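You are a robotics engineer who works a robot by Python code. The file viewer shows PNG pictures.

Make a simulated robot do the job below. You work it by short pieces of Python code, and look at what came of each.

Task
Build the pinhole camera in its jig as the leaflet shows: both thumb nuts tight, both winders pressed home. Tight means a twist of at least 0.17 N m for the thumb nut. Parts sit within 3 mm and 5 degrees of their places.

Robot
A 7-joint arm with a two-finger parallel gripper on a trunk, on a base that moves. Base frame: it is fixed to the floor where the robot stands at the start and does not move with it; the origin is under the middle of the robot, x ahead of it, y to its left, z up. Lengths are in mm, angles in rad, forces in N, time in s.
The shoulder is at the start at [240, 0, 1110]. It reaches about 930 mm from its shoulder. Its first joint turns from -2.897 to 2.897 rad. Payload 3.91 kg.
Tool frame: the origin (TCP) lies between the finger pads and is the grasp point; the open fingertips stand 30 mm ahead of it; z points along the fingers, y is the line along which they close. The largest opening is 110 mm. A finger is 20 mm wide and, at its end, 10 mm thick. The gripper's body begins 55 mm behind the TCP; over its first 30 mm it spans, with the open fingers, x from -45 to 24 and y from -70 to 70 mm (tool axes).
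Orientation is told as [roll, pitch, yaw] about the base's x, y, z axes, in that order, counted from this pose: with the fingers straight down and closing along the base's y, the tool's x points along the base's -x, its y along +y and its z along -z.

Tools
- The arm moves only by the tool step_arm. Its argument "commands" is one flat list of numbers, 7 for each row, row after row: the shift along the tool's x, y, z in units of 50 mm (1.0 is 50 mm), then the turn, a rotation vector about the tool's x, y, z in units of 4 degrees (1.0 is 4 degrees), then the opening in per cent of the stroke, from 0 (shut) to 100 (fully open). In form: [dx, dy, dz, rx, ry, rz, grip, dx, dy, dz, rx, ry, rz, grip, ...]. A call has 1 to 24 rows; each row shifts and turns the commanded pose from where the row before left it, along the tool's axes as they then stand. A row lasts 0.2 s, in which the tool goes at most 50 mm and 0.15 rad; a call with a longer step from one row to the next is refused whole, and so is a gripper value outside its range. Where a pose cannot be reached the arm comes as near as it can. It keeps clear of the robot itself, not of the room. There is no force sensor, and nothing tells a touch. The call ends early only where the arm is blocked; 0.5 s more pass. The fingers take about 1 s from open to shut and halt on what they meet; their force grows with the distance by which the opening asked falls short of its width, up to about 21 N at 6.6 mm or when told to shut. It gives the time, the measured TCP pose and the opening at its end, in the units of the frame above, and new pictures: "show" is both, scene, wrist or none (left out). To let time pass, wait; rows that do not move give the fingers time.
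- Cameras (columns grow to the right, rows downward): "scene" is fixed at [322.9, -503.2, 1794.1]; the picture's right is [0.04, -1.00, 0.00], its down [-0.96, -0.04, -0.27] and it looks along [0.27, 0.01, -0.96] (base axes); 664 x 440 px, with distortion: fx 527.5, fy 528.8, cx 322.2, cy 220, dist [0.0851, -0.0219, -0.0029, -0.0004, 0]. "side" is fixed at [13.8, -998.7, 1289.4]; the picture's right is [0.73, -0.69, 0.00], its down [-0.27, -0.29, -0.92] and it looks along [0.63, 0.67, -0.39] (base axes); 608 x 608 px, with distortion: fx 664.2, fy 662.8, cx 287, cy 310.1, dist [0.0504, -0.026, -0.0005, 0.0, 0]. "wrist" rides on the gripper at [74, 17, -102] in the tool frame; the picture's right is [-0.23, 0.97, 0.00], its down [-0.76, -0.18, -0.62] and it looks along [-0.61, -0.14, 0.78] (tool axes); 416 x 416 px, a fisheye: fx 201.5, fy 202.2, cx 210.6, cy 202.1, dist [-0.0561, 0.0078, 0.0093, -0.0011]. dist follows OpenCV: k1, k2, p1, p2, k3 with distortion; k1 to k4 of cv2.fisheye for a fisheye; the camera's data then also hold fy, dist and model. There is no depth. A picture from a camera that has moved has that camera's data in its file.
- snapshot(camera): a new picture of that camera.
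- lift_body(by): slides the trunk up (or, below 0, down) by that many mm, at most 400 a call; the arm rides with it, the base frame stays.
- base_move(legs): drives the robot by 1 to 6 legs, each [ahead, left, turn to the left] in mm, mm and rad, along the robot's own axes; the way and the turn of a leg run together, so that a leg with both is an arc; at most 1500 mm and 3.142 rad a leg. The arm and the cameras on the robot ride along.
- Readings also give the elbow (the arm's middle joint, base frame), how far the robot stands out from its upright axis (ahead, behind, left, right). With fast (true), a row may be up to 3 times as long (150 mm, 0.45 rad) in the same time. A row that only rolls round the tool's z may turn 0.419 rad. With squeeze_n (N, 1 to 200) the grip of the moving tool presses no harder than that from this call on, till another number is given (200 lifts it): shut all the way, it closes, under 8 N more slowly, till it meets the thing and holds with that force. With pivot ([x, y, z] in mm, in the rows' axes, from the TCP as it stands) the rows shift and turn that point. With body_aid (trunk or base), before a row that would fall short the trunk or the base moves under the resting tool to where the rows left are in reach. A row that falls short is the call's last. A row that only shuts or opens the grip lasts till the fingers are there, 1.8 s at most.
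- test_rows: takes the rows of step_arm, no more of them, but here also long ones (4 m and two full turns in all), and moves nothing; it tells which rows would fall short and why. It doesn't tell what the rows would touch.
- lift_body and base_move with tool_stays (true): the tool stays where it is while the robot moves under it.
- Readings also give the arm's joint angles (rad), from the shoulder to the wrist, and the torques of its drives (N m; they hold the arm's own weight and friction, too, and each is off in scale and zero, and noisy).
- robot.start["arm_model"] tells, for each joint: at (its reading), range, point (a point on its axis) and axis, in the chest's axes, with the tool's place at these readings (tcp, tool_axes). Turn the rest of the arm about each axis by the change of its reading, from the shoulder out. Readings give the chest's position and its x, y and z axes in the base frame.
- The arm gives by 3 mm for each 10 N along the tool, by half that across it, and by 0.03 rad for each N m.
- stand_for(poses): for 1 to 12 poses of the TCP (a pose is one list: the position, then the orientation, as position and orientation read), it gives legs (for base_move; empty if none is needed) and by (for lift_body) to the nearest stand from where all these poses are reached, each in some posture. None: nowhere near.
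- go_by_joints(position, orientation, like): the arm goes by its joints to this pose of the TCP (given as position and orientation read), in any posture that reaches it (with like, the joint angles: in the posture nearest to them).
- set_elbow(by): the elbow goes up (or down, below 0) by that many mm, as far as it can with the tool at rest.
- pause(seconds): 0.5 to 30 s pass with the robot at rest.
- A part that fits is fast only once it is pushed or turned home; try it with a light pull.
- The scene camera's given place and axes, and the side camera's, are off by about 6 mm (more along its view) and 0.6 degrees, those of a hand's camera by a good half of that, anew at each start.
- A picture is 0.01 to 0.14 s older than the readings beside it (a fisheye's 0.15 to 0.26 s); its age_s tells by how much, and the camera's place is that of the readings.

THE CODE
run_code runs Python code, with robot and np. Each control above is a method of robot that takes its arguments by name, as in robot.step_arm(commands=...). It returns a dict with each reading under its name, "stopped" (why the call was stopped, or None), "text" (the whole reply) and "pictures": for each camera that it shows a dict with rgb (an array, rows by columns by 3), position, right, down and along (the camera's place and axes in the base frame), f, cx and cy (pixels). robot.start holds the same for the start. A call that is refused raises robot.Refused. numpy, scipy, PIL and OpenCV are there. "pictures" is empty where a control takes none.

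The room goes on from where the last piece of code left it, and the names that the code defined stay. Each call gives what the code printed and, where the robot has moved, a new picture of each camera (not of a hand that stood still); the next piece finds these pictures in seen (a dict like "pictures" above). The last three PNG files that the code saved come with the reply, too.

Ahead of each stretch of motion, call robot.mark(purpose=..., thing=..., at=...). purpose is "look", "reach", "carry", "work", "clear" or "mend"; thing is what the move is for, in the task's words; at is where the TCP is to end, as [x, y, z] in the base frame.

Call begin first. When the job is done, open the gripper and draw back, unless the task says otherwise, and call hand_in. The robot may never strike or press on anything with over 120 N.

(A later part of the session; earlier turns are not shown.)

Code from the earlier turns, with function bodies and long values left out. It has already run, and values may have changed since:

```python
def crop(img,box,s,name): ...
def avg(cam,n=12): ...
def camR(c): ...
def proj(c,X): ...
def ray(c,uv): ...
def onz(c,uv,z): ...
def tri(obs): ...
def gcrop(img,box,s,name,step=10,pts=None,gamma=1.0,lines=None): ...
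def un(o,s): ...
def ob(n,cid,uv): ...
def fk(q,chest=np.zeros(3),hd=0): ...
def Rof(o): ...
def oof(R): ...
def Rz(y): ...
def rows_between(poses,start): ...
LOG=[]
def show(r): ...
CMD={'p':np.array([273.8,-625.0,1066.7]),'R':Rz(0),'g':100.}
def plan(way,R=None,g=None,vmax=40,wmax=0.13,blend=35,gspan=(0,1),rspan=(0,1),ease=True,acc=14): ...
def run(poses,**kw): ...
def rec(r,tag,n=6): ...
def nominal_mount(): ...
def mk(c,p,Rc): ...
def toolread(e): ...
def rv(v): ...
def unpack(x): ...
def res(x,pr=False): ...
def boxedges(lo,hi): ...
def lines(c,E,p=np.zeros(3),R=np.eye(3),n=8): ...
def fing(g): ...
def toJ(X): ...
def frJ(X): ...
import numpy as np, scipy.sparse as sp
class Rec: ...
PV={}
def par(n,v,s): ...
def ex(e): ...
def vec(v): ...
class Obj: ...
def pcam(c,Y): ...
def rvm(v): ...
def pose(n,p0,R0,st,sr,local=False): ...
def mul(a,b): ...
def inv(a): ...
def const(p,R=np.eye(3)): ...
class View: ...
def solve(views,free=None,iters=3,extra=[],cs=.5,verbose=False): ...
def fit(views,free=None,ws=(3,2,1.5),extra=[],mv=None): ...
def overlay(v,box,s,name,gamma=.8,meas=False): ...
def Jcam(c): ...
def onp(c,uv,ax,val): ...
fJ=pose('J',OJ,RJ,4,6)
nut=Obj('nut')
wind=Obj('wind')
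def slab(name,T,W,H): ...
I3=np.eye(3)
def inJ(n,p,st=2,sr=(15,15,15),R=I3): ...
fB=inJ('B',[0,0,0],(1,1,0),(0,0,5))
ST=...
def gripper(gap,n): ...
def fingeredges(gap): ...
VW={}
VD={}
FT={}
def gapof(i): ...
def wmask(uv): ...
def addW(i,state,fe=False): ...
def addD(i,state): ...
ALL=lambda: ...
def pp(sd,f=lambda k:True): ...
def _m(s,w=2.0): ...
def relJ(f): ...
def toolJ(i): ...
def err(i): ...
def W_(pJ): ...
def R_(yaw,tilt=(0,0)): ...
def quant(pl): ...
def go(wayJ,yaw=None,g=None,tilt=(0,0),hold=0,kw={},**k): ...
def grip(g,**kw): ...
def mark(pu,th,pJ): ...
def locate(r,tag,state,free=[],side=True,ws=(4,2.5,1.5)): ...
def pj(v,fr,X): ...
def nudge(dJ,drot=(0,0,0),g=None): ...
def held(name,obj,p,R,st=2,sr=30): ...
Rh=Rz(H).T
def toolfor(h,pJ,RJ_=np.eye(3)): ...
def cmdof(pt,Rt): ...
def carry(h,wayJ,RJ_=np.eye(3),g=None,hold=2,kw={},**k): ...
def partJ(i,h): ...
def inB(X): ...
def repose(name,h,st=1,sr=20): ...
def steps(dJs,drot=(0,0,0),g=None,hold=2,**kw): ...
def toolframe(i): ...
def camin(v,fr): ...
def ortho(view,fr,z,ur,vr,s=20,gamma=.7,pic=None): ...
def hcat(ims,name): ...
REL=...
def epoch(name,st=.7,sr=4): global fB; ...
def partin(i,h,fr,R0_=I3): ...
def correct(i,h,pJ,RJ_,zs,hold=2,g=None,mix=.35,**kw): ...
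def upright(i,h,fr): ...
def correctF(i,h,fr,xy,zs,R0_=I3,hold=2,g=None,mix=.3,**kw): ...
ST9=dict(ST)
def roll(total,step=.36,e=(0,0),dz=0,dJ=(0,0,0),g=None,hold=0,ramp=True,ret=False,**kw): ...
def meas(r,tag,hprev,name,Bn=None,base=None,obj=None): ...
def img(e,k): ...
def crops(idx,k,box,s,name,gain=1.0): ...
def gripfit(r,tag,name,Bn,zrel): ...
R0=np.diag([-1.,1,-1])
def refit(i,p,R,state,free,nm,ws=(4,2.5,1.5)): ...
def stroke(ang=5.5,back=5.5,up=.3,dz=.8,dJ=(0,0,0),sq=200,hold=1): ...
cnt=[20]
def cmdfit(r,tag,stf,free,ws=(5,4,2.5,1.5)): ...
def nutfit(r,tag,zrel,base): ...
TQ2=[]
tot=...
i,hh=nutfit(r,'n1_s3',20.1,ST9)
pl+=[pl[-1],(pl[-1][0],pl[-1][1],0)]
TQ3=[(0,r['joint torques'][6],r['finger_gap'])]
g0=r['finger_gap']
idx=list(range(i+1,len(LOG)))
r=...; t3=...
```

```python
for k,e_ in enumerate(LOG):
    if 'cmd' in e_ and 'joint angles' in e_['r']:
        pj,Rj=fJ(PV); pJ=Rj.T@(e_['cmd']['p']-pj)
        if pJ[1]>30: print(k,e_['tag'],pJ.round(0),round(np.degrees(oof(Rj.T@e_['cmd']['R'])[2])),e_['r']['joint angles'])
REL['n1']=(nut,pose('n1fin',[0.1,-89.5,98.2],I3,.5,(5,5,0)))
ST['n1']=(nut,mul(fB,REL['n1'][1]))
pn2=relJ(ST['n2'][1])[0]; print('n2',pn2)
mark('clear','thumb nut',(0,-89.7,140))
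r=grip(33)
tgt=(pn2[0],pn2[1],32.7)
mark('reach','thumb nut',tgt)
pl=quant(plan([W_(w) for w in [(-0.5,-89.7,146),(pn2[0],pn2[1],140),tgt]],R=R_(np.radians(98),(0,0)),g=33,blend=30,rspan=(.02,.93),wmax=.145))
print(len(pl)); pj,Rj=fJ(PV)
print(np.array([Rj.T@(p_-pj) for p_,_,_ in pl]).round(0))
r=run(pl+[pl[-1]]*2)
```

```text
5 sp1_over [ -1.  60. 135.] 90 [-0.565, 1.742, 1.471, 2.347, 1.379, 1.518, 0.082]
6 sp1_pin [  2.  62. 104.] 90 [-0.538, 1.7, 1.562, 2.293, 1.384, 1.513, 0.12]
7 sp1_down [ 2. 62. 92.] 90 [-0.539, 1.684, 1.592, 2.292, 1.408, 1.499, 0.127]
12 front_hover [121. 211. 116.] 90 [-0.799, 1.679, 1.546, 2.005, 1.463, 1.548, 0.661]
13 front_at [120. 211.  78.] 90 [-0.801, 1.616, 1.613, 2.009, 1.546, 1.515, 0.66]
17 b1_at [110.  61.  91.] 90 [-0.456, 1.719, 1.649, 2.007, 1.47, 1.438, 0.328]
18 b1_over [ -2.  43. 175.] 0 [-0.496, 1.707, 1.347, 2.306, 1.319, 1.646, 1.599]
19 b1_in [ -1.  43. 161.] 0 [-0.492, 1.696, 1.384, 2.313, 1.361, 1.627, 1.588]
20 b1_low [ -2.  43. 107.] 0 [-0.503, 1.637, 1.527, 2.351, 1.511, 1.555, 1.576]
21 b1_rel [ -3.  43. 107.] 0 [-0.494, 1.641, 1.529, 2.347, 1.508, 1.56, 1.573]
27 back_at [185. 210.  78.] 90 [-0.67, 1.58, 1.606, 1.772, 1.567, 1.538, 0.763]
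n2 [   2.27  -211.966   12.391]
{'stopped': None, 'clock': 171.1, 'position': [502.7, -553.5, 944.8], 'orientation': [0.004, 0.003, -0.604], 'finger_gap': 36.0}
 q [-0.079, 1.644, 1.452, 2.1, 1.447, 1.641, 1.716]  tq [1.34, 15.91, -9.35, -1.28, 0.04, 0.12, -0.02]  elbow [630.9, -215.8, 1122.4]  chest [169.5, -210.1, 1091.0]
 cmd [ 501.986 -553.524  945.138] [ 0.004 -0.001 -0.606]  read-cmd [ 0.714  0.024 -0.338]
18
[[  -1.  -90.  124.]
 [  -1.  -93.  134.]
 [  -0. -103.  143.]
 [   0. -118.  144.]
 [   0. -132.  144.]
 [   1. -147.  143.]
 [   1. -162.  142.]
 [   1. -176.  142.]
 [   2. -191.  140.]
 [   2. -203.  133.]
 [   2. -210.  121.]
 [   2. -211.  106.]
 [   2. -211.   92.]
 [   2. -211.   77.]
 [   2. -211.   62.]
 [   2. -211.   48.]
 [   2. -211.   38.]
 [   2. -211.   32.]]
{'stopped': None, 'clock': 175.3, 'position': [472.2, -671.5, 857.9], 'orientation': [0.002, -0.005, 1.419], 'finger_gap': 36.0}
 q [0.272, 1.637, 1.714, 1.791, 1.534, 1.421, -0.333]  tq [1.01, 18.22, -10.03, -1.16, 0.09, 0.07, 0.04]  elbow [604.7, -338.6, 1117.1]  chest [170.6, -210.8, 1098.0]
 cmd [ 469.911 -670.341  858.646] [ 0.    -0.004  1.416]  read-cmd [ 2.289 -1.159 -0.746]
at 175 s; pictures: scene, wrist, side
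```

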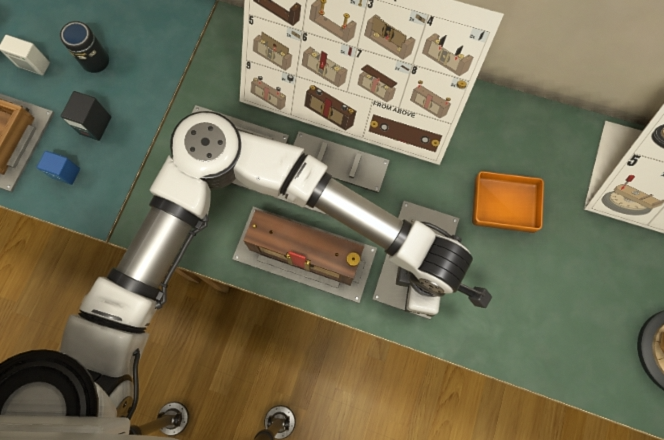

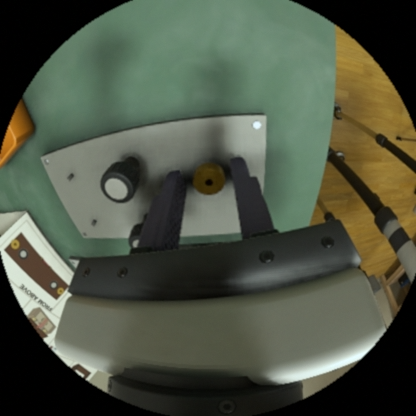

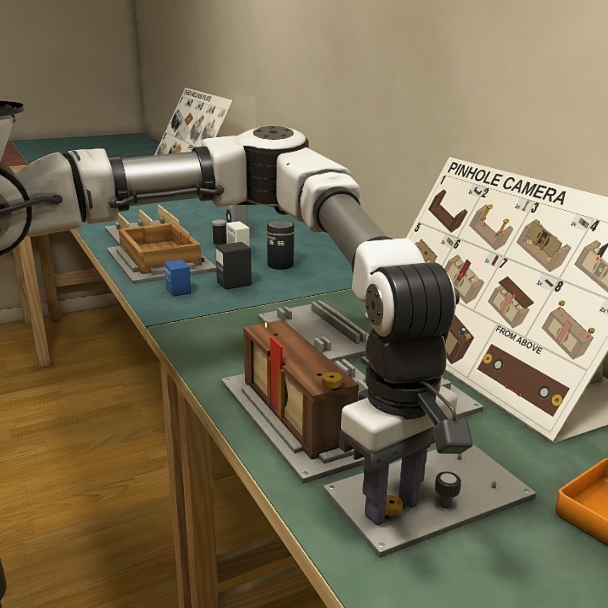

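```python
epoch('B23',.6,3)
i=cmdfit(r,'n2_at',ST,['B23','n1fin'])
p_,R__=mul(inv(FT[i]),ST['n2'][1])(PV); print('n2 in tool',p_, 'n1',REL['n1'][1](PV)[0],'body',relJ(fB)[0])
overlay(VW[i],(130,130,290,240),5,'a.png'); overlay(VD[i],(300,345,365,405),11,'b.png')
```

```text
n 874 med|r| 0.123
58 toolJ [   3.929 -211.721   31.556] rot(mrad) [   1.4   -5.3 1711.1] err [ 1.658 -0.743 -0.945] [3.5 1.5 0.7]
B23_x=-0.06(0.07)  B23_y=-0.32(0.16)  B23_c=1.73(0.92)
n2 in tool [ 0.113  1.651 19.167] n1 [  0.1 -89.5  98.2] body [-0.175 -0.701 -0.   ]
at 175 s; pictures: a.png, b.png
```

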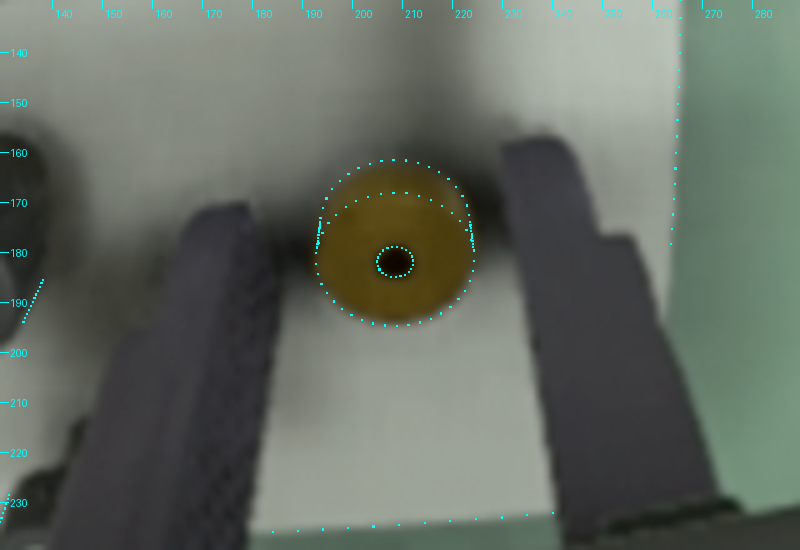

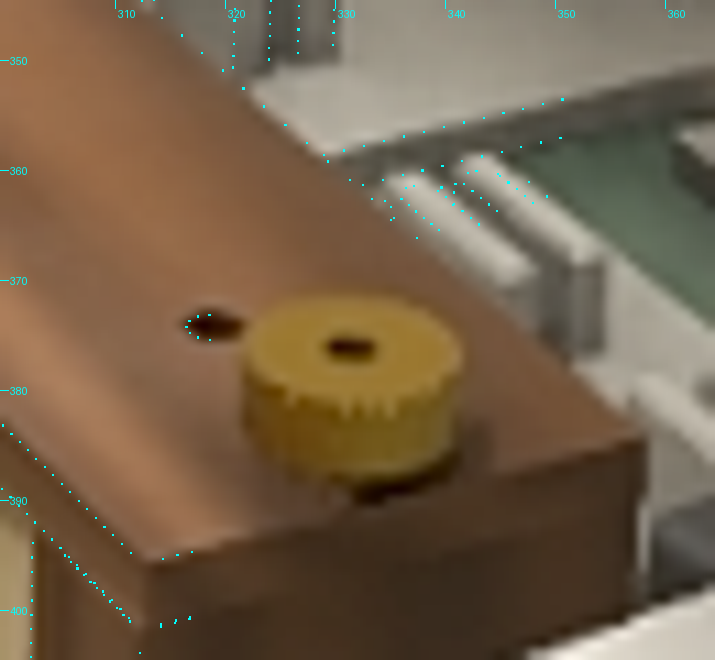

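```python
r=grip(0,squeeze_n=200)
tgt=(-0.2,89.3,128.5)
mark('carry','thumb nut',(-0.2,89.3,120.5))
way=[(pn2[0],pn2[1],144),(tgt[0],tgt[1],144),tgt]
# rotation of more than half... 162 deg, under pi so the short way is the right way
pl=quant(plan([W_(w) for w in way],R=R_(np.radians(260),(0,0)),g=0,blend=45,rspan=(.01,.99),wmax=.145))
print(len(pl)); print(np.array([np.r_[Rj.T@(p_-pj),np.degrees(oof(Rj.T@R__)[2])] for p_,R__,_ in pl]).round(0))
t_=robot.test_rows(commands=rows_between(pl[:24],(CMD['p'],CMD['R']))); print(t_['text'])
if 15<r['finger_gap']<23:
    r=run(pl+[pl[-1]]*2)
```

```text
{'stopped': None, 'clock': 176.3, 'position': [472.3, -671.5, 857.9], 'orientation': [0.002, -0.005, 1.419], 'finger_gap': 19.8}
 q [0.272, 1.637, 1.714, 1.791, 1.534, 1.421, -0.333]  tq [1.34, 18.29, -9.95, -1.13, 0.04, 0.11, -0.01]  elbow [604.7, -338.6, 1117.1]  chest [170.6, -210.8, 1098.0]
 cmd [ 469.911 -670.341  858.646] [ 0.    -0.004  1.416]  read-cmd [ 2.389 -1.159 -0.746]
22
[[   2. -211.   40.   99.]
 [   2. -211.   54.  105.]
 [   2. -211.   74.  113.]
 [   2. -211.   94.  121.]
 [   2. -210.  114.  130.]
 [   2. -201.  132.  138.]
 [   2. -184.  142.  146.]
 [   2. -164.  144.  154.]
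 [   2. -143.  144.  163.]
 [   1. -123.  144.  171.]
 [   1. -103.  144.  179.]
 [   1.  -83.  144. -173.]
 [   1.  -63.  144. -165.]
 [   1.  -43.  144. -156.]
 [   1.  -23.  144. -148.]
 [   0.   -2.  144. -140.]
 [   0.   18.  144. -132.]
 [   0.   38.  144. -123.]
 [  -0.   58.  144. -115.]
 [  -0.   78.  143. -107.]
 [  -0.   89.  135. -101.]
 [  -0.   90.  128. -100.]]
every row is in reach
{'stopped': None, 'clock': 181.2, 'position': [556.0, -381.5, 954.7], 'orientation': [-0.003, 0.004, -2.038], 'finger_gap': 19.8}
 q [-0.672, 1.904, 1.531, 2.365, 1.304, 1.367, -2.775]  tq [1.43, 13.17, -8.25, -2.55, -0.03, 0.14, 0.03]  elbow [558.3, -26.0, 1224.4]  chest [169.7, -209.6, 1105.4]
 cmd [ 554.903 -381.476  954.972] [-0.002  0.004 -2.039]  read-cmd [ 1.097 -0.024 -0.272]
at 181 s; pictures: scene, wrist, side
```

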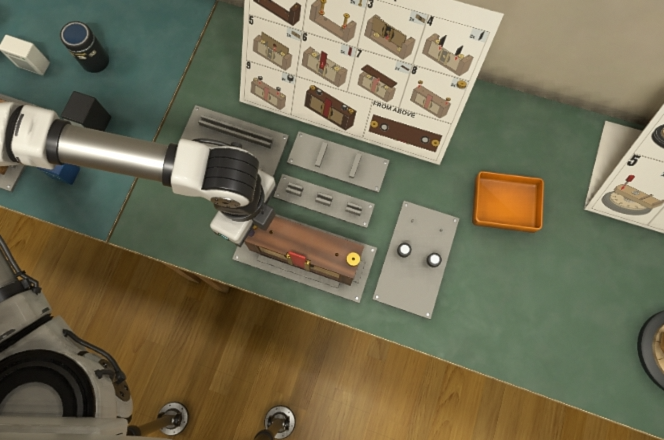

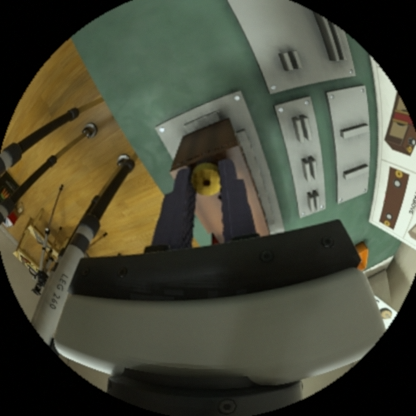

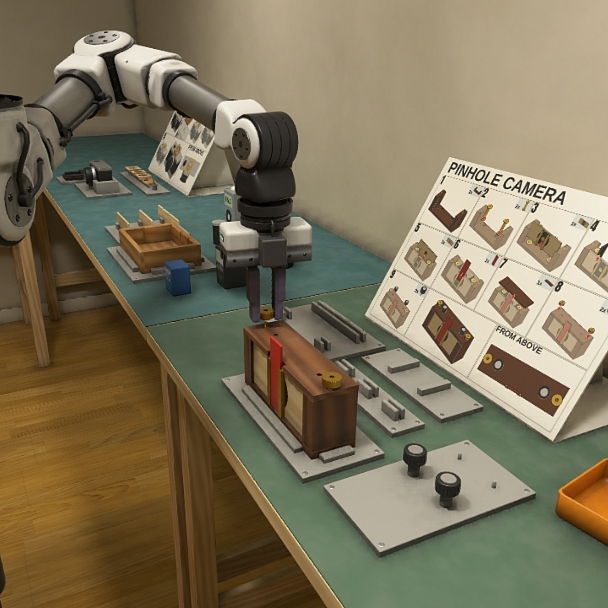

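```python
ST10=[k for k in ST if k!='n2']
cnt[0]=23
i,hh=nutfit(r,'n2_over',19.2,ST10)
print(hh(PV)[0], partin(i,hh,fB))
overlay(VW[i],(150,110,270,230),6,'a.png'); overlay(VD[i],(240,295,300,350),12,'b.png')
print([k for k in PV if 'stud' in k or k.startswith('st')],[ (k,round(PV[k],2)) for k in PV if k.startswith('b_') or k.startswith('lid')])
```

```text
n 1421 med|r| 0.102
59 toolJ [  1.129  90.308 127.892] rot(mrad) [   -3.8     3.  -1748. ] err [ 1.563  0.081 -0.408] [ 2.4  3.1 -2.7]
B24_x=-0.05(0.06)  B24_y=-0.05(0.11)  B24_c=-0.71(0.73)  hn24_x=0.05(0.18)  hn24_y=-0.00(0.13)  hn24_z=-0.25(0.28)  hn24_a=-1.04(9.40)  hn24_b=0.72(9.12)
nut in body [  0.466  91.185 108.941] body [-0.222 -0.746 -0.   ]
[ 0.054 -0.    18.952] (array([  0.466,  91.185, 108.941]), array([   3.7,   -5.9, 2973.5]))
[] [('lid_x', np.float64(-0.89)), ('lid_y', np.float64(-0.09)), ('lid_z', np.float64(0.24)), ('lid_a', np.float64(-0.3)), ('lid_b', np.float64(-4.63)), ('lid_c', np.float64(-0.95)), ('lidR_x', np.float64(0.39)), ('lidR_y', np.float64(-0.13)), ('lidR_z', np.float64(0.17)), ('lidR_a', np.float64(-0.74)), ('lidR_b', np.float64(1.23)), ('lidR_c', np.float64(-3.02))]
at 181 s; pictures: a.png, b.png
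```

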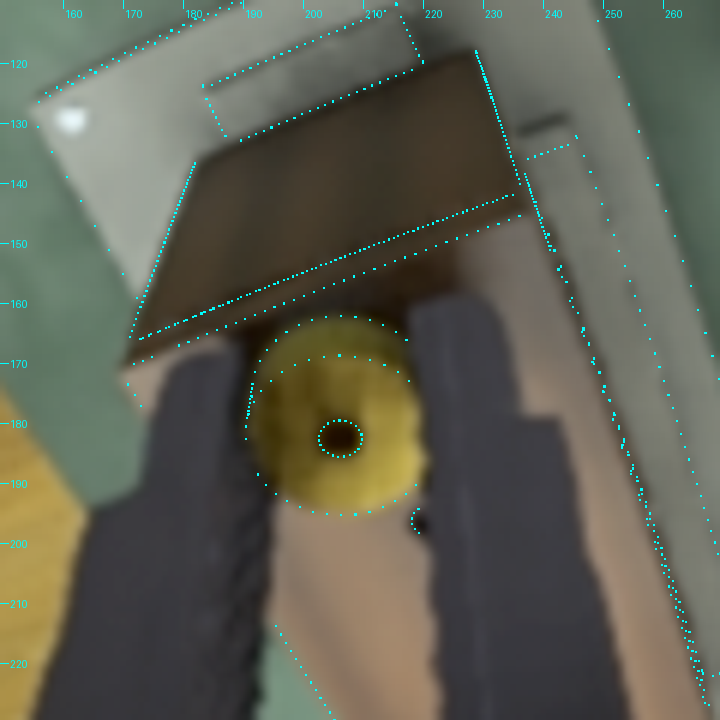

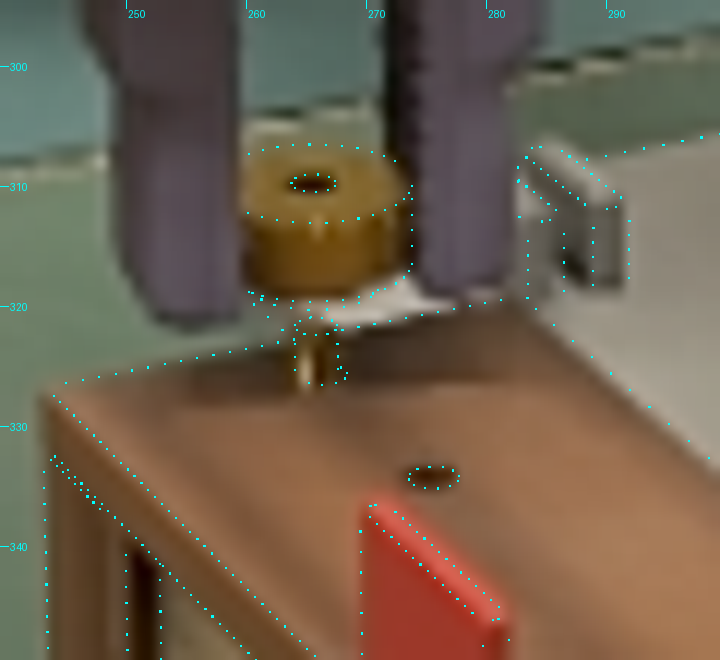

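```python
r=correctF(i,hh,fB,(0.05,89.8),[106.5,104.3,102.3],upright(i,hh,fB),mix=.2)
i,hh=nutfit(r,'n2_on',18.95,ST10)
overlay(VW[i],(150,110,270,230),6,'a.png'); overlay(VD[i],(240,295,300,350),12,'b.png')
```

```text
{'stopped': None, 'clock': 182.3, 'position': [554.9, -382.7, 948.6], 'orientation': [0.003, -0.003, -2.041], 'finger_gap': 19.8}
 q [-0.67, 1.895, 1.546, 2.372, 1.323, 1.353, -2.782]  tq [1.59, 13.38, -8.08, -2.23, 0.05, 0.06, -0.03]  elbow [558.9, -25.5, 1224.4]  chest [169.8, -209.5, 1105.4]
 cmd [ 554.385 -382.457  948.189] [ 0.    0.   -2.04]  read-cmd [ 0.515 -0.243  0.411]
n 1381 med|r| 0.104
60 toolJ [  0.279  89.139 121.372] rot(mrad) [    1.7    -5.4 -1747. ] err [ 0.925  0.202 -0.146] [-3.5  2.1 -1.1]
B25_x=-0.16(0.06)  B25_y=-0.23(0.12)  B25_c=5.15(0.75)  hn25_x=-0.05(0.18)  hn25_y=0.01(0.12)  hn25_z=0.18(0.28)  hn25_a=-0.91(9.43)  hn25_b=0.48(9.01)
nut in body [  0.324  89.964 102.239] body [-0.385 -0.979 -0.   ]
at 182 s; pictures: scene, wrist, side, a.png, b.png
```

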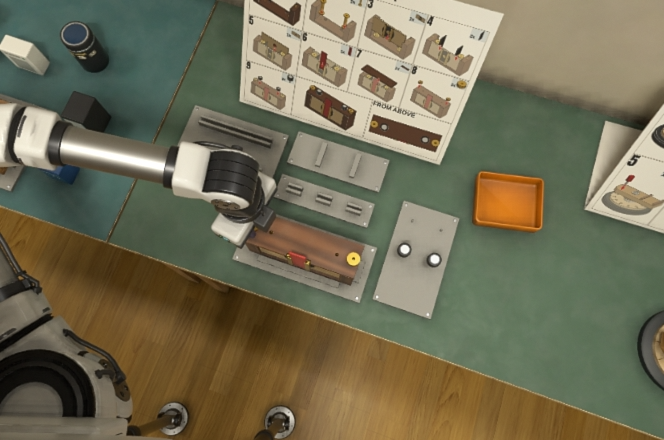

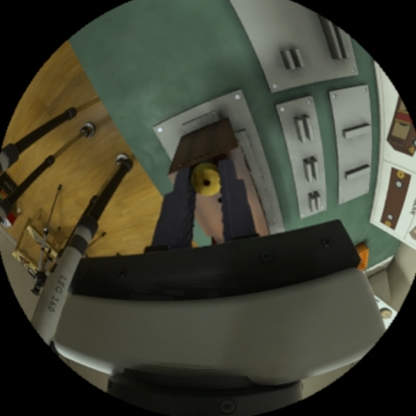

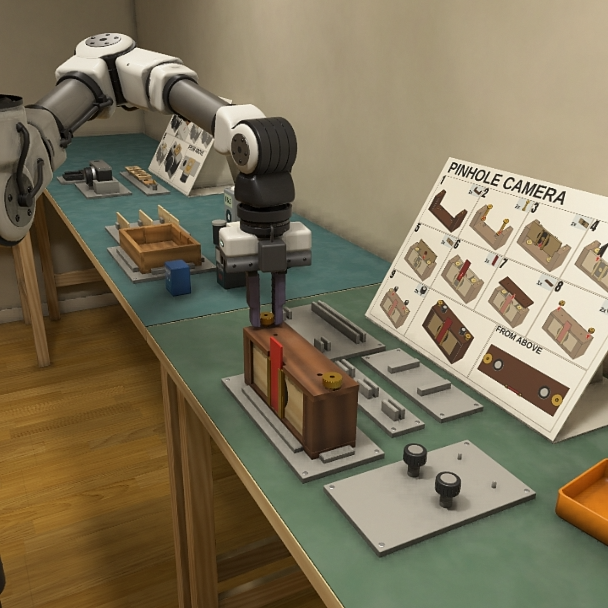

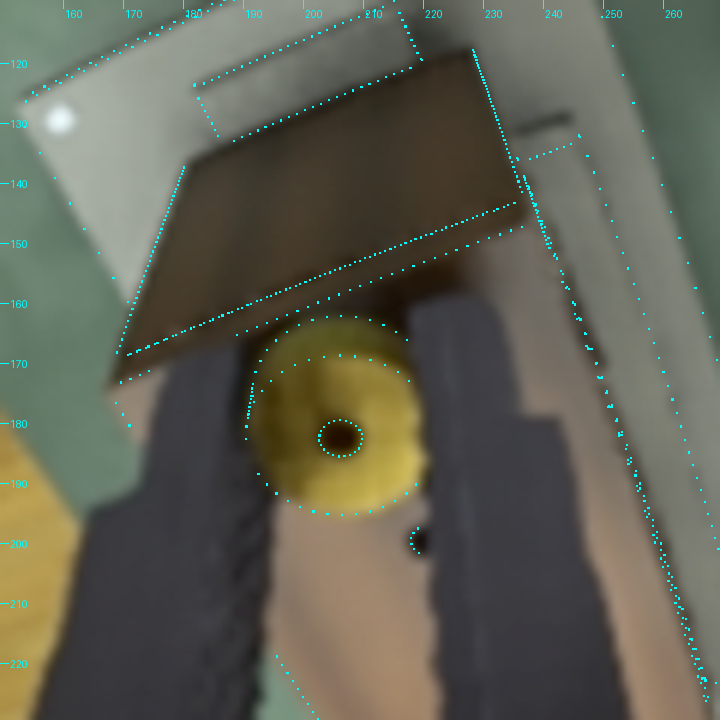

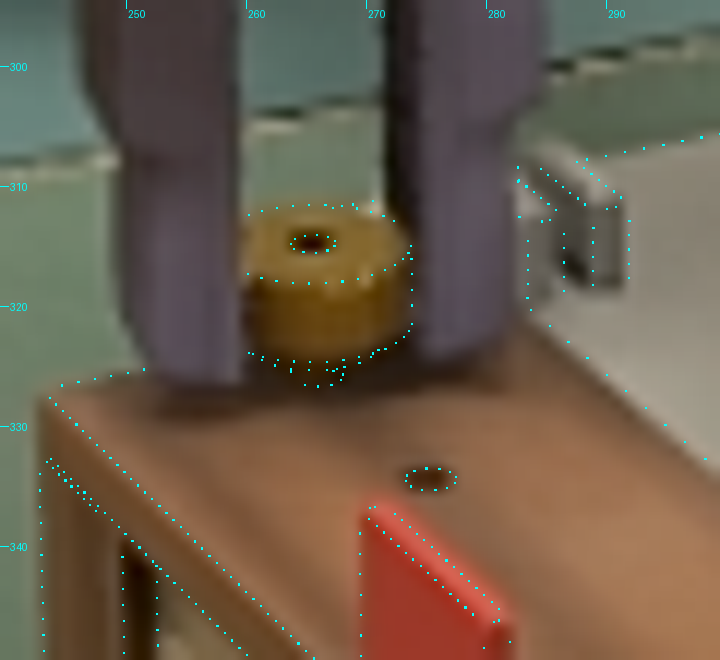

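```python
print(inB([0,89.85,0]), relJ(mul(FT[i],hh))[0], oof(relJ(fB)[1]@R0))
mark('work','thumb nut',(0,89.7,117.5))
a_=nudge((-.2,.3,-1.0)); b_=nudge((-.3,.4,-1.9))
r=run([a_,b_])
r=roll(5.5,step=.40,dz=.7,hold=2)
i,hh=nutfit(r,'n2_t1',19.1,ST10)
overlay(VW[i],(150,110,270,230),6,'a.png'); overlay(VD[i],(240,295,300,350),12,'b.png')
```

```text
[-0.028 88.87  -0.   ] [  0.296  88.983 102.239] [ 0.     0.    -0.004]
{'stopped': None, 'clock': 182.9, 'position': [554.6, -382.5, 946.6], 'orientation': [0.001, -0.003, -2.041], 'finger_gap': 19.8}
 q [-0.668, 1.895, 1.55, 2.37, 1.325, 1.351, -2.782]  tq [1.15, 12.15, -7.02, -1.55, 0.12, -0.15, 0.01]  elbow [559.8, -26.8, 1218.7]  chest [169.7, -209.5, 1105.5]
 cmd [ 554.212 -381.983  946.29 ] [ 0.    0.   -2.04]  read-cmd [ 0.388 -0.517  0.31 ]
{'stopped': None, 'clock': 186.4, 'position': [554.2, -382.0, 946.7], 'orientation': [-0.001, -0.003, -1.261], 'finger_gap': 19.8}
 q [-0.637, 1.548, 1.403, 2.37, 1.466, 1.698, 2.662]  tq [1.56, 13.3, -7.62, -1.05, 0.05, 0.21, 0.06]  elbow [582.1, -25.4, 1098.4]  chest [169.1, -209.9, 1101.1]
 cmd [ 554.213 -381.983  945.59 ] [ 0.    -0.    -1.257]  read-cmd [-0.013 -0.017  1.11 ]
n 1248 med|r| 0.1
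61 toolJ [ -0.4    89.708 119.264] rot(mrad) [  -1.2   -8.8 -955.7] err [0.61  0.475 0.347] [-6.6 -0.4  7. ]
B26_x=-0.18(0.06)  B26_y=0.15(0.11)  B26_c=1.04(0.75)  hn26_x=0.28(0.21)  hn26_y=0.14(0.13)  hn26_z=-0.46(0.31)  hn26_a=-0.14(9.61)  hn26_b=1.96(9.11)
nut in body [ -0.067  90.699 100.619] body [-0.568 -0.831  0.   ]
at 186 s; pictures: scene, wrist, side, a.png, b.png
```

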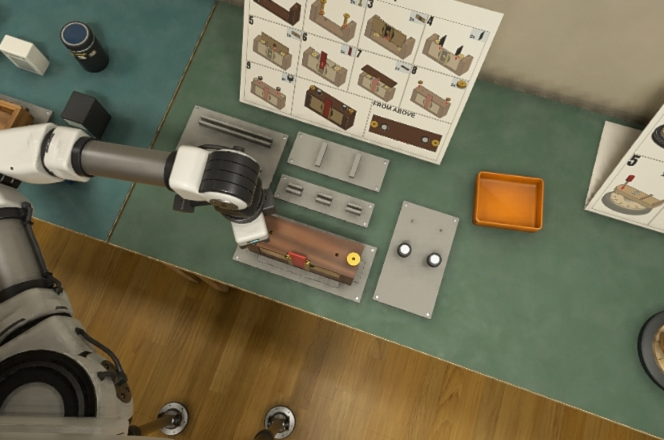

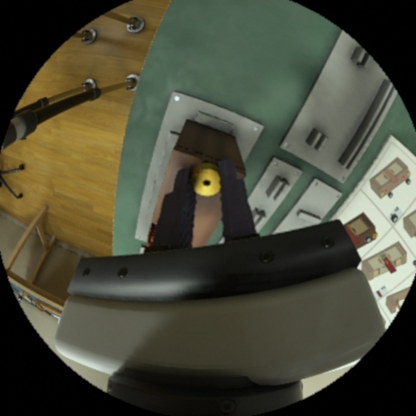

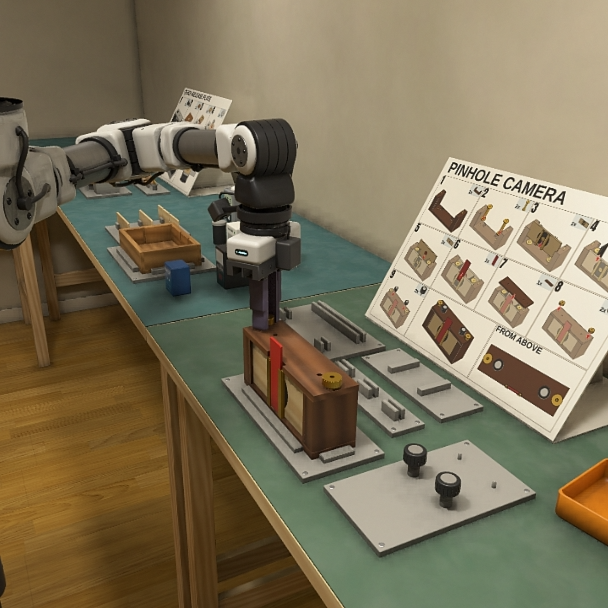

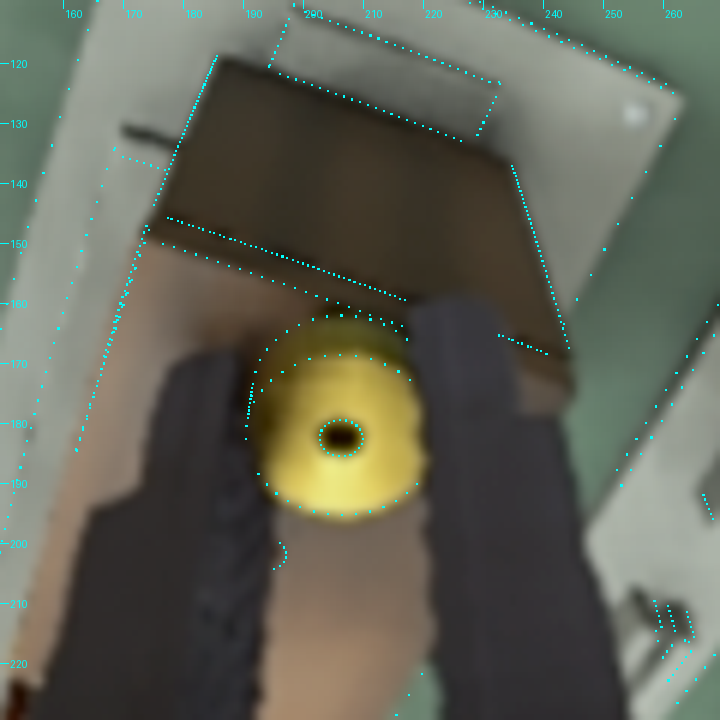

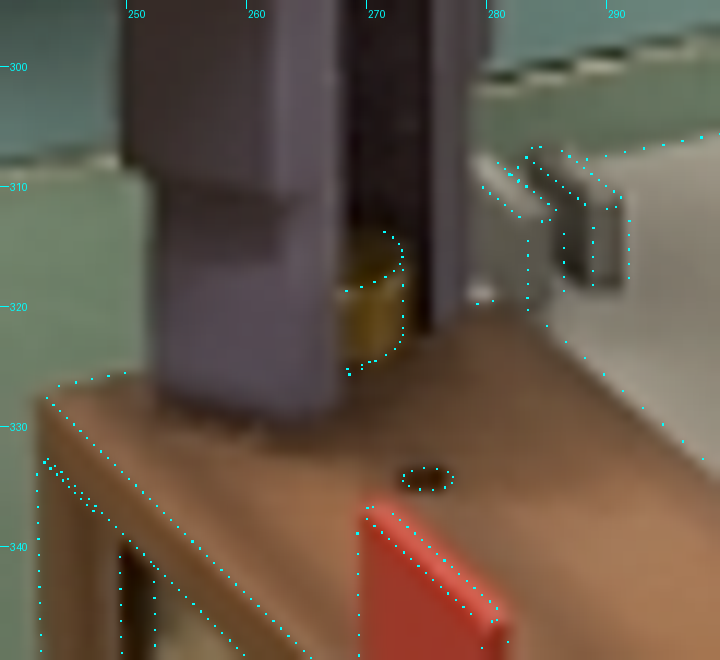

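```python
mark('work','thumb nut',(0,89.7,118.6))
for k,up in enumerate([.8,.5,.5]):
    r=stroke(up=up,dz=.75,sq=200,hold=2 if k==2 else 0)
    if r['stopped'] or r['joint torques'][6]>.14: break
i,hh=nutfit(r,'n2_t4',20,ST10)
overlay(VW[i],(150,110,270,230),6,'a.png'); overlay(VD[i],(240,295,300,350),12,'b.png')
```

```text
{'stopped': None, 'clock': 191.3, 'position': [554.5, -382.1, 947.0], 'orientation': [0.001, -0.002, -2.04], 'finger_gap': 19.8}
 q [-0.67, 1.897, 1.541, 2.37, 1.321, 1.358, -2.782]  tq [1.46, 13.07, -8.23, -2.38, 0.11, 0.1, -0.04]  elbow [558.1, -25.0, 1221.2]  chest [169.3, -210.0, 1101.2]
 cmd [ 554.212 -381.983  946.39 ] [ 0.    0.   -2.04]  read-cmd [ 0.288 -0.117  0.61 ]
{'stopped': None, 'clock': 194.8, 'position': [554.1, -381.9, 946.3], 'orientation': [0.003, -0.005, -1.26], 'finger_gap': 19.8}
 q [-0.63, 1.541, 1.372, 2.368, 1.452, 1.73, 2.656]  tq [1.25, 13.7, -8.36, -1.15, -0.03, 0.12, -0.09]  elbow [582.6, -23.7, 1089.1]  chest [170.3, -209.8, 1093.1]
 cmd [ 554.213 -381.983  945.64 ] [ 0.    -0.    -1.257]  read-cmd [-0.113  0.083  0.66 ]
{'stopped': None, 'clock': 199.4, 'position': [554.5, -381.2, 945.1], 'orientation': [0.0, -0.001, -2.038], 'finger_gap': 19.8}
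 q [-0.679, 1.939, 1.527, 2.365, 1.276, 1.34, -2.765]  tq [1.09, 13.04, -8.05, -2.49, 0.1, 0.07, 0.03]  elbow [551.9, -22.0, 1221.0]  chest [169.0, -208.4, 1091.4]
 cmd [ 554.212 -381.983  946.14 ] [ 0.    0.   -2.04]  read-cmd [ 0.288  0.783 -1.04 ]
{'stopped': None, 'clock': 202.8, 'position': [555.3, -381.3, 944.4], 'orientation': [0.002, -0.003, -1.261], 'finger_gap': 19.8}
 q [-0.635, 1.571, 1.386, 2.365, 1.44, 1.698, 2.665]  tq [1.22, 13.19, -7.4, -1.37, 0.07, 0.21, 0.01]  elbow [578.4, -24.1, 1096.9]  chest [168.9, -211.2, 1090.4]
 cmd [ 554.213 -381.984  945.39 ] [ 0.    -0.    -1.257]  read-cmd [ 1.087  0.684 -0.99 ]
{'stopped': None, 'clock': 207.7, 'position': [555.0, -381.3, 944.1], 'orientation': [0.002, -0.002, -2.039], 'finger_gap': 19.8}
 q [-0.677, 1.925, 1.525, 2.367, 1.288, 1.349, -2.77]  tq [1.0, 13.11, -7.8, -2.42, -0.03, 0.18, -0.01]  elbow [553.0, -28.5, 1215.4]  chest [169.1, -211.3, 1090.2]
 cmd [ 554.213 -381.983  945.89 ] [ 0.    0.   -2.04]  read-cmd [ 0.787  0.683 -1.79 ]
{'stopped': None, 'clock': 211.2, 'position': [554.8, -381.4, 943.8], 'orientation': [0.0, -0.003, -1.258], 'finger_gap': 19.8}
 q [-0.637, 1.566, 1.389, 2.367, 1.445, 1.7, 2.662]  tq [1.04, 13.38, -7.41, -1.14, -0.07, 0.15, 0.02]  elbow [579.8, -23.8, 1098.7]  chest [168.3, -208.8, 1093.2]
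 cmd [ 554.213 -381.984  945.14 ] [ 0.    -0.    -1.257]  read-cmd [ 0.587  0.584 -1.34 ]
n 1258 med|r| 0.1
62 toolJ [ -0.17   90.147 116.818] rot(mrad) [   0.    -6.  -954.5] err [ 0.956  0.833 -1.648] [-3.6 -0.7  8.2]
B27_x=0.20(0.06)  B27_y=0.09(0.11)  B27_c=-2.70(0.75)  hn27_x=-0.19(0.23)  hn27_y=0.12(0.13)  hn27_z=-1.84(0.34)  hn27_a=0.65(9.60)  hn27_b=-2.27(9.10)
nut in body [-0.035 90.715 98.662] body [-0.373 -0.742  0.   ]
at 211 s; pictures: scene, wrist, side, a.png, b.png
```

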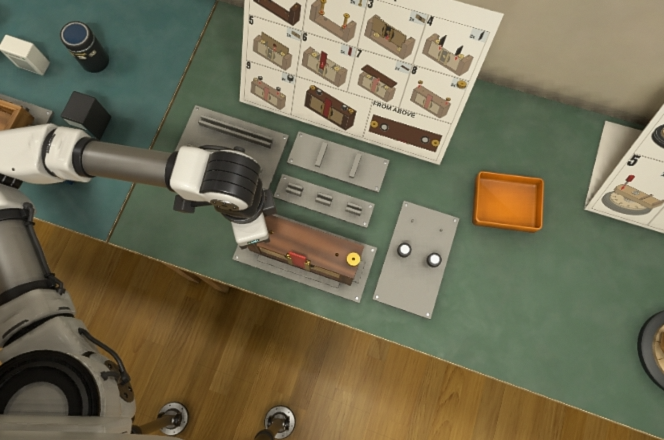

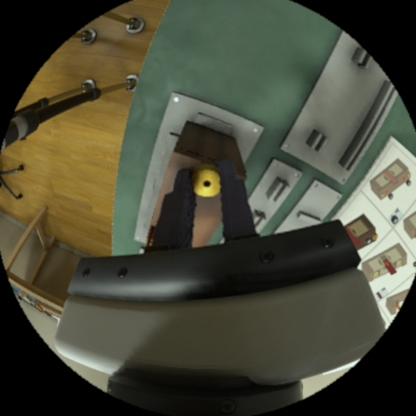

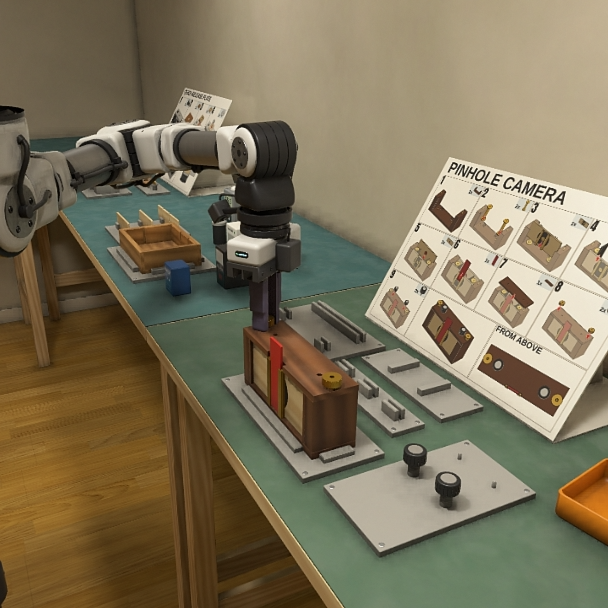

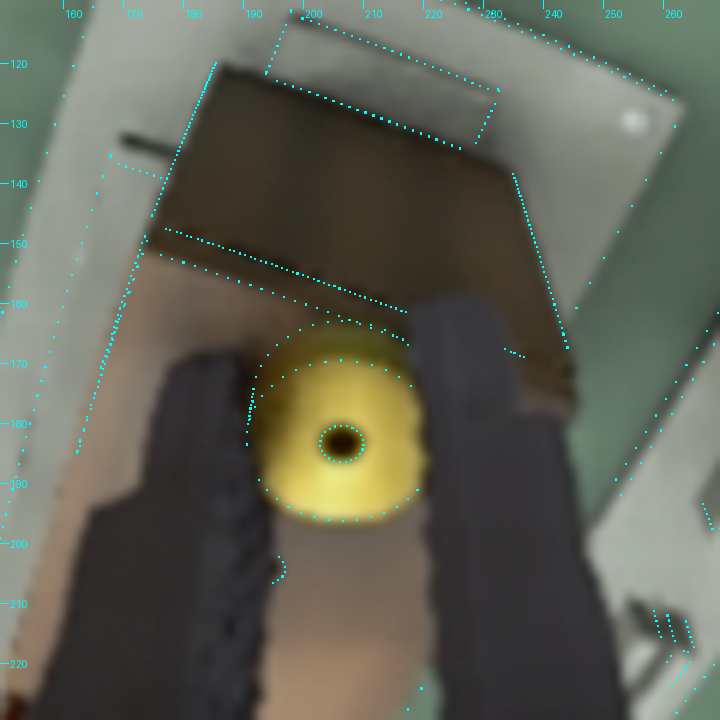

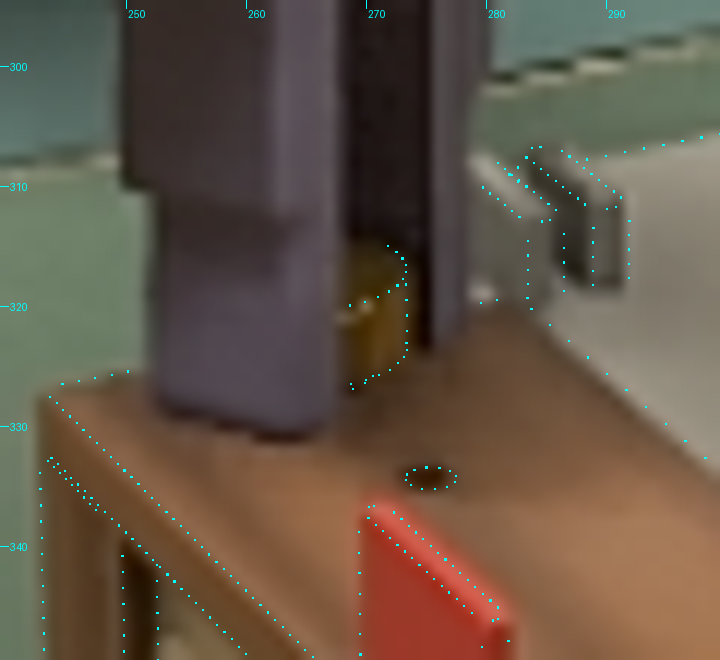

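```python
mark('work','thumb nut',(0,89.7,118.2))
r=stroke(ang=3.9,up=1.7,dz=.45,sq=200,hold=0)
g0=19.8; t3=3.9; TQ4=[(t3,r['joint torques'][6],r['finger_gap'])]
while t3<5.55 and r['finger_gap']<g0+.5 and r['joint torques'][6]<.32:
    r=roll(.35,step=.41,ramp=False,hold=0); t3+=.35; TQ4.append((round(t3,2),r['joint torques'][6],r['finger_gap']))
print(TQ4)
```

```text
{'stopped': None, 'clock': 216.0, 'position': [554.5, -381.8, 944.2], 'orientation': [0.002, 0.001, -2.037], 'finger_gap': 19.8}
 q [-0.674, 1.915, 1.527, 2.367, 1.297, 1.356, -2.777]  tq [1.51, 13.49, -8.14, -2.42, -0.06, 0.14, 0.0]  elbow [555.4, -27.0, 1217.1]  chest [168.3, -208.8, 1093.7]
 cmd [ 554.212 -381.983  946.84 ] [ 0.    0.   -2.04]  read-cmd [ 0.288  0.183 -2.64 ]
{'stopped': None, 'clock': 218.6, 'position': [554.6, -381.4, 944.4], 'orientation': [0.003, 0.0, 0.344], 'finger_gap': 19.8}
 q [-0.639, 1.6, 1.393, 2.361, 1.422, 1.677, 1.065]  tq [2.34, 13.64, -8.45, -0.81, -0.24, -0.29, 0.16]  elbow [579.7, -24.7, 1107.2]  chest [169.9, -210.4, 1089.5]
 cmd [ 554.212 -381.983  946.39 ] [-0.    -0.     0.343]  read-cmd [ 0.388  0.583 -1.99 ]
{'stopped': None, 'clock': 219.3, 'position': [555.5, -381.7, 944.1], 'orientation': [0.001, -0.005, -0.003], 'finger_gap': 19.8}
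 q [-0.637, 1.583, 1.384, 2.368, 1.433, 1.693, 1.403]  tq [1.31, 13.11, -8.46, -0.8, -0.4, -0.2, 0.21]  elbow [579.1, -23.2, 1102.6]  chest [169.9, -210.4, 1089.6]
 cmd [ 554.212 -381.983  946.39 ] [-0.    -0.    -0.007]  read-cmd [ 1.288  0.283 -2.29 ]
{'stopped': None, 'clock': 219.8, 'position': [555.2, -381.8, 944.2], 'orientation': [0.001, -0.002, -0.354], 'finger_gap': 19.8}
 q [-0.637, 1.574, 1.388, 2.367, 1.438, 1.695, 1.756]  tq [1.57, 13.11, -8.32, -1.27, -0.17, 0.24, 0.21]  elbow [580.4, -23.1, 1097.3]  chest [169.7, -209.8, 1090.9]
 cmd [ 554.212 -381.983  946.39 ] [ 0.    -0.    -0.357]  read-cmd [ 0.988  0.183 -2.19 ]
{'stopped': None, 'clock': 220.4, 'position': [555.5, -382.0, 944.0], 'orientation': [-0.002, 0.0, -0.702], 'finger_gap': 19.8}
 q [-0.634, 1.559, 1.381, 2.365, 1.443, 1.712, 2.103]  tq [1.33, 13.91, -8.17, -0.99, -0.08, 0.34, 0.23]  elbow [579.1, -22.0, 1091.7]  chest [169.9, -209.8, 1090.8]
 cmd [ 554.212 -381.983  946.39 ] [ 0.    -0.    -0.707]  read-cmd [ 1.288 -0.017 -2.39 ]
{'stopped': None, 'clock': 221.0, 'position': [555.9, -381.8, 943.0], 'orientation': [-0.002, -0.001, -1.047], 'finger_gap': 19.8}
 q [-0.642, 1.613, 1.389, 2.361, 1.412, 1.665, 2.457]  tq [1.58, 13.08, -8.18, -1.03, -0.23, 0.31, 0.23]  elbow [577.5, -21.3, 1107.5]  chest [169.8, -209.9, 1087.4]
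 cmd [ 554.212 -381.983  946.39 ] [ 0.    -0.    -1.057]  read-cmd [ 1.688  0.183 -3.39 ]
{'stopped': None, 'clock': 221.7, 'position': [555.5, -381.4, 943.0], 'orientation': [0.003, -0.003, -1.405], 'finger_gap': 20.4}
 q [-0.639, 1.592, 1.381, 2.363, 1.422, 1.688, 2.81]  tq [1.66, 13.62, -8.07, -1.67, -0.15, -0.02, 0.23]  elbow [579.8, -22.3, 1101.6]  chest [169.8, -209.8, 1087.4]
 cmd [ 554.212 -381.983  946.39 ] [ 0.    -0.    -1.407]  read-cmd [ 1.288  0.583 -3.39 ]
[(3.9, 0.16, 19.8), (4.25, 0.21, 19.8), (4.6, 0.21, 19.8), (4.95, 0.23, 19.8), (5.3, 0.23, 19.8), (5.65, 0.23, 20.4)]
at 222 s; pictures: scene, wrist, side
```

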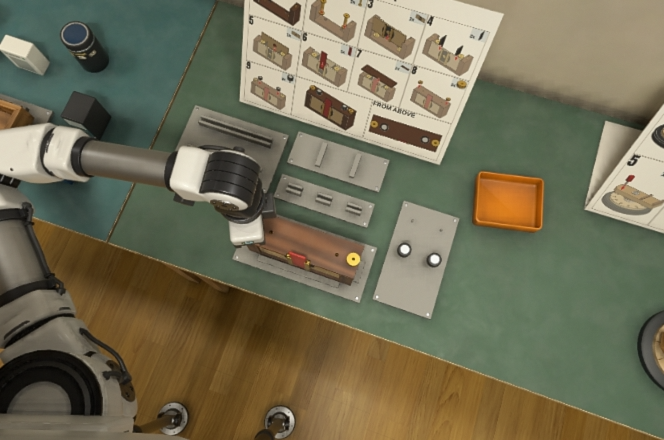

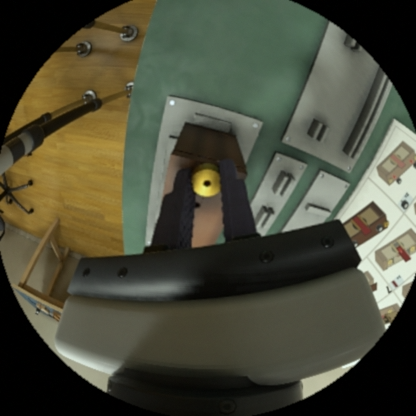

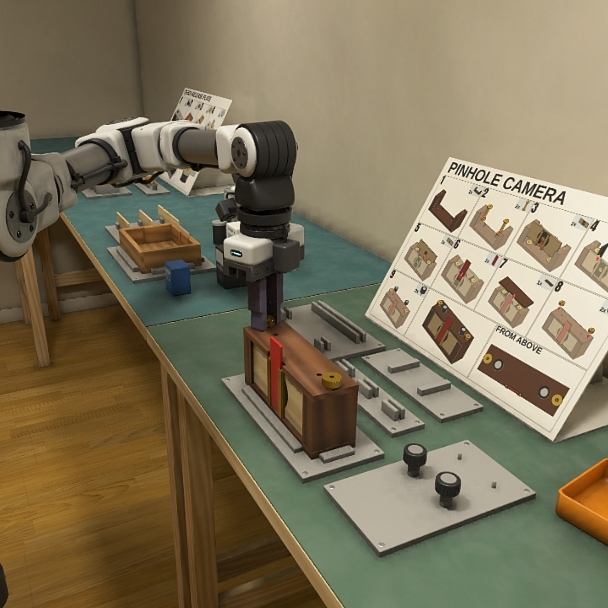

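```python
rec(r,'n2_tight'); i=len(LOG)-1
epoch('B28',.6,3); hh=pose('hn28',[0,0,18.3],Rh,(1,.4,1.5),(10,10,0)); cnt[0]=28
refit(i,CMD['p']+[0.8,.5,-3],CMD['R'],lambda i:{**{k:ST[k] for k in ST10},'h':(nut,mul(toolframe(i),hh))},['hn28','B28'],f'T{i}c',ws=(5,4,2.5,1.5))
print('nut in body',partin(i,hh,fB)[0],'body',relJ(fB)[0])
overlay(VD[i],(395,435,475,520),9,'a.png')
gcrop(img(LOG[i],'D'),(395,435,475,520),9,'b.png')
gcrop(img(LOG[i],'D'),(440,290,600,440),6,'c.png')
for k in ('w1','w2'): print(k,relJ(ST[k][1])[0])
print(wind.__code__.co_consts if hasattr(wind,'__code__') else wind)
```

```text
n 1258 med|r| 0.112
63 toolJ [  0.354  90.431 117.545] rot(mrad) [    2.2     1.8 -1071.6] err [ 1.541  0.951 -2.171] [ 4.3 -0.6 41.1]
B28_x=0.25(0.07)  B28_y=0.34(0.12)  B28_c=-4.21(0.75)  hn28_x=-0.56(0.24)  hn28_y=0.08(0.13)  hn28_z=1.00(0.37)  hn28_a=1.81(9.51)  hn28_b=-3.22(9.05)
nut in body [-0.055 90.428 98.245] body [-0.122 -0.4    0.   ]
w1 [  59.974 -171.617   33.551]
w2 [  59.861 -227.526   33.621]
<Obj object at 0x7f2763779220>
at 222 s; pictures: a.png, b.png, c.png
```

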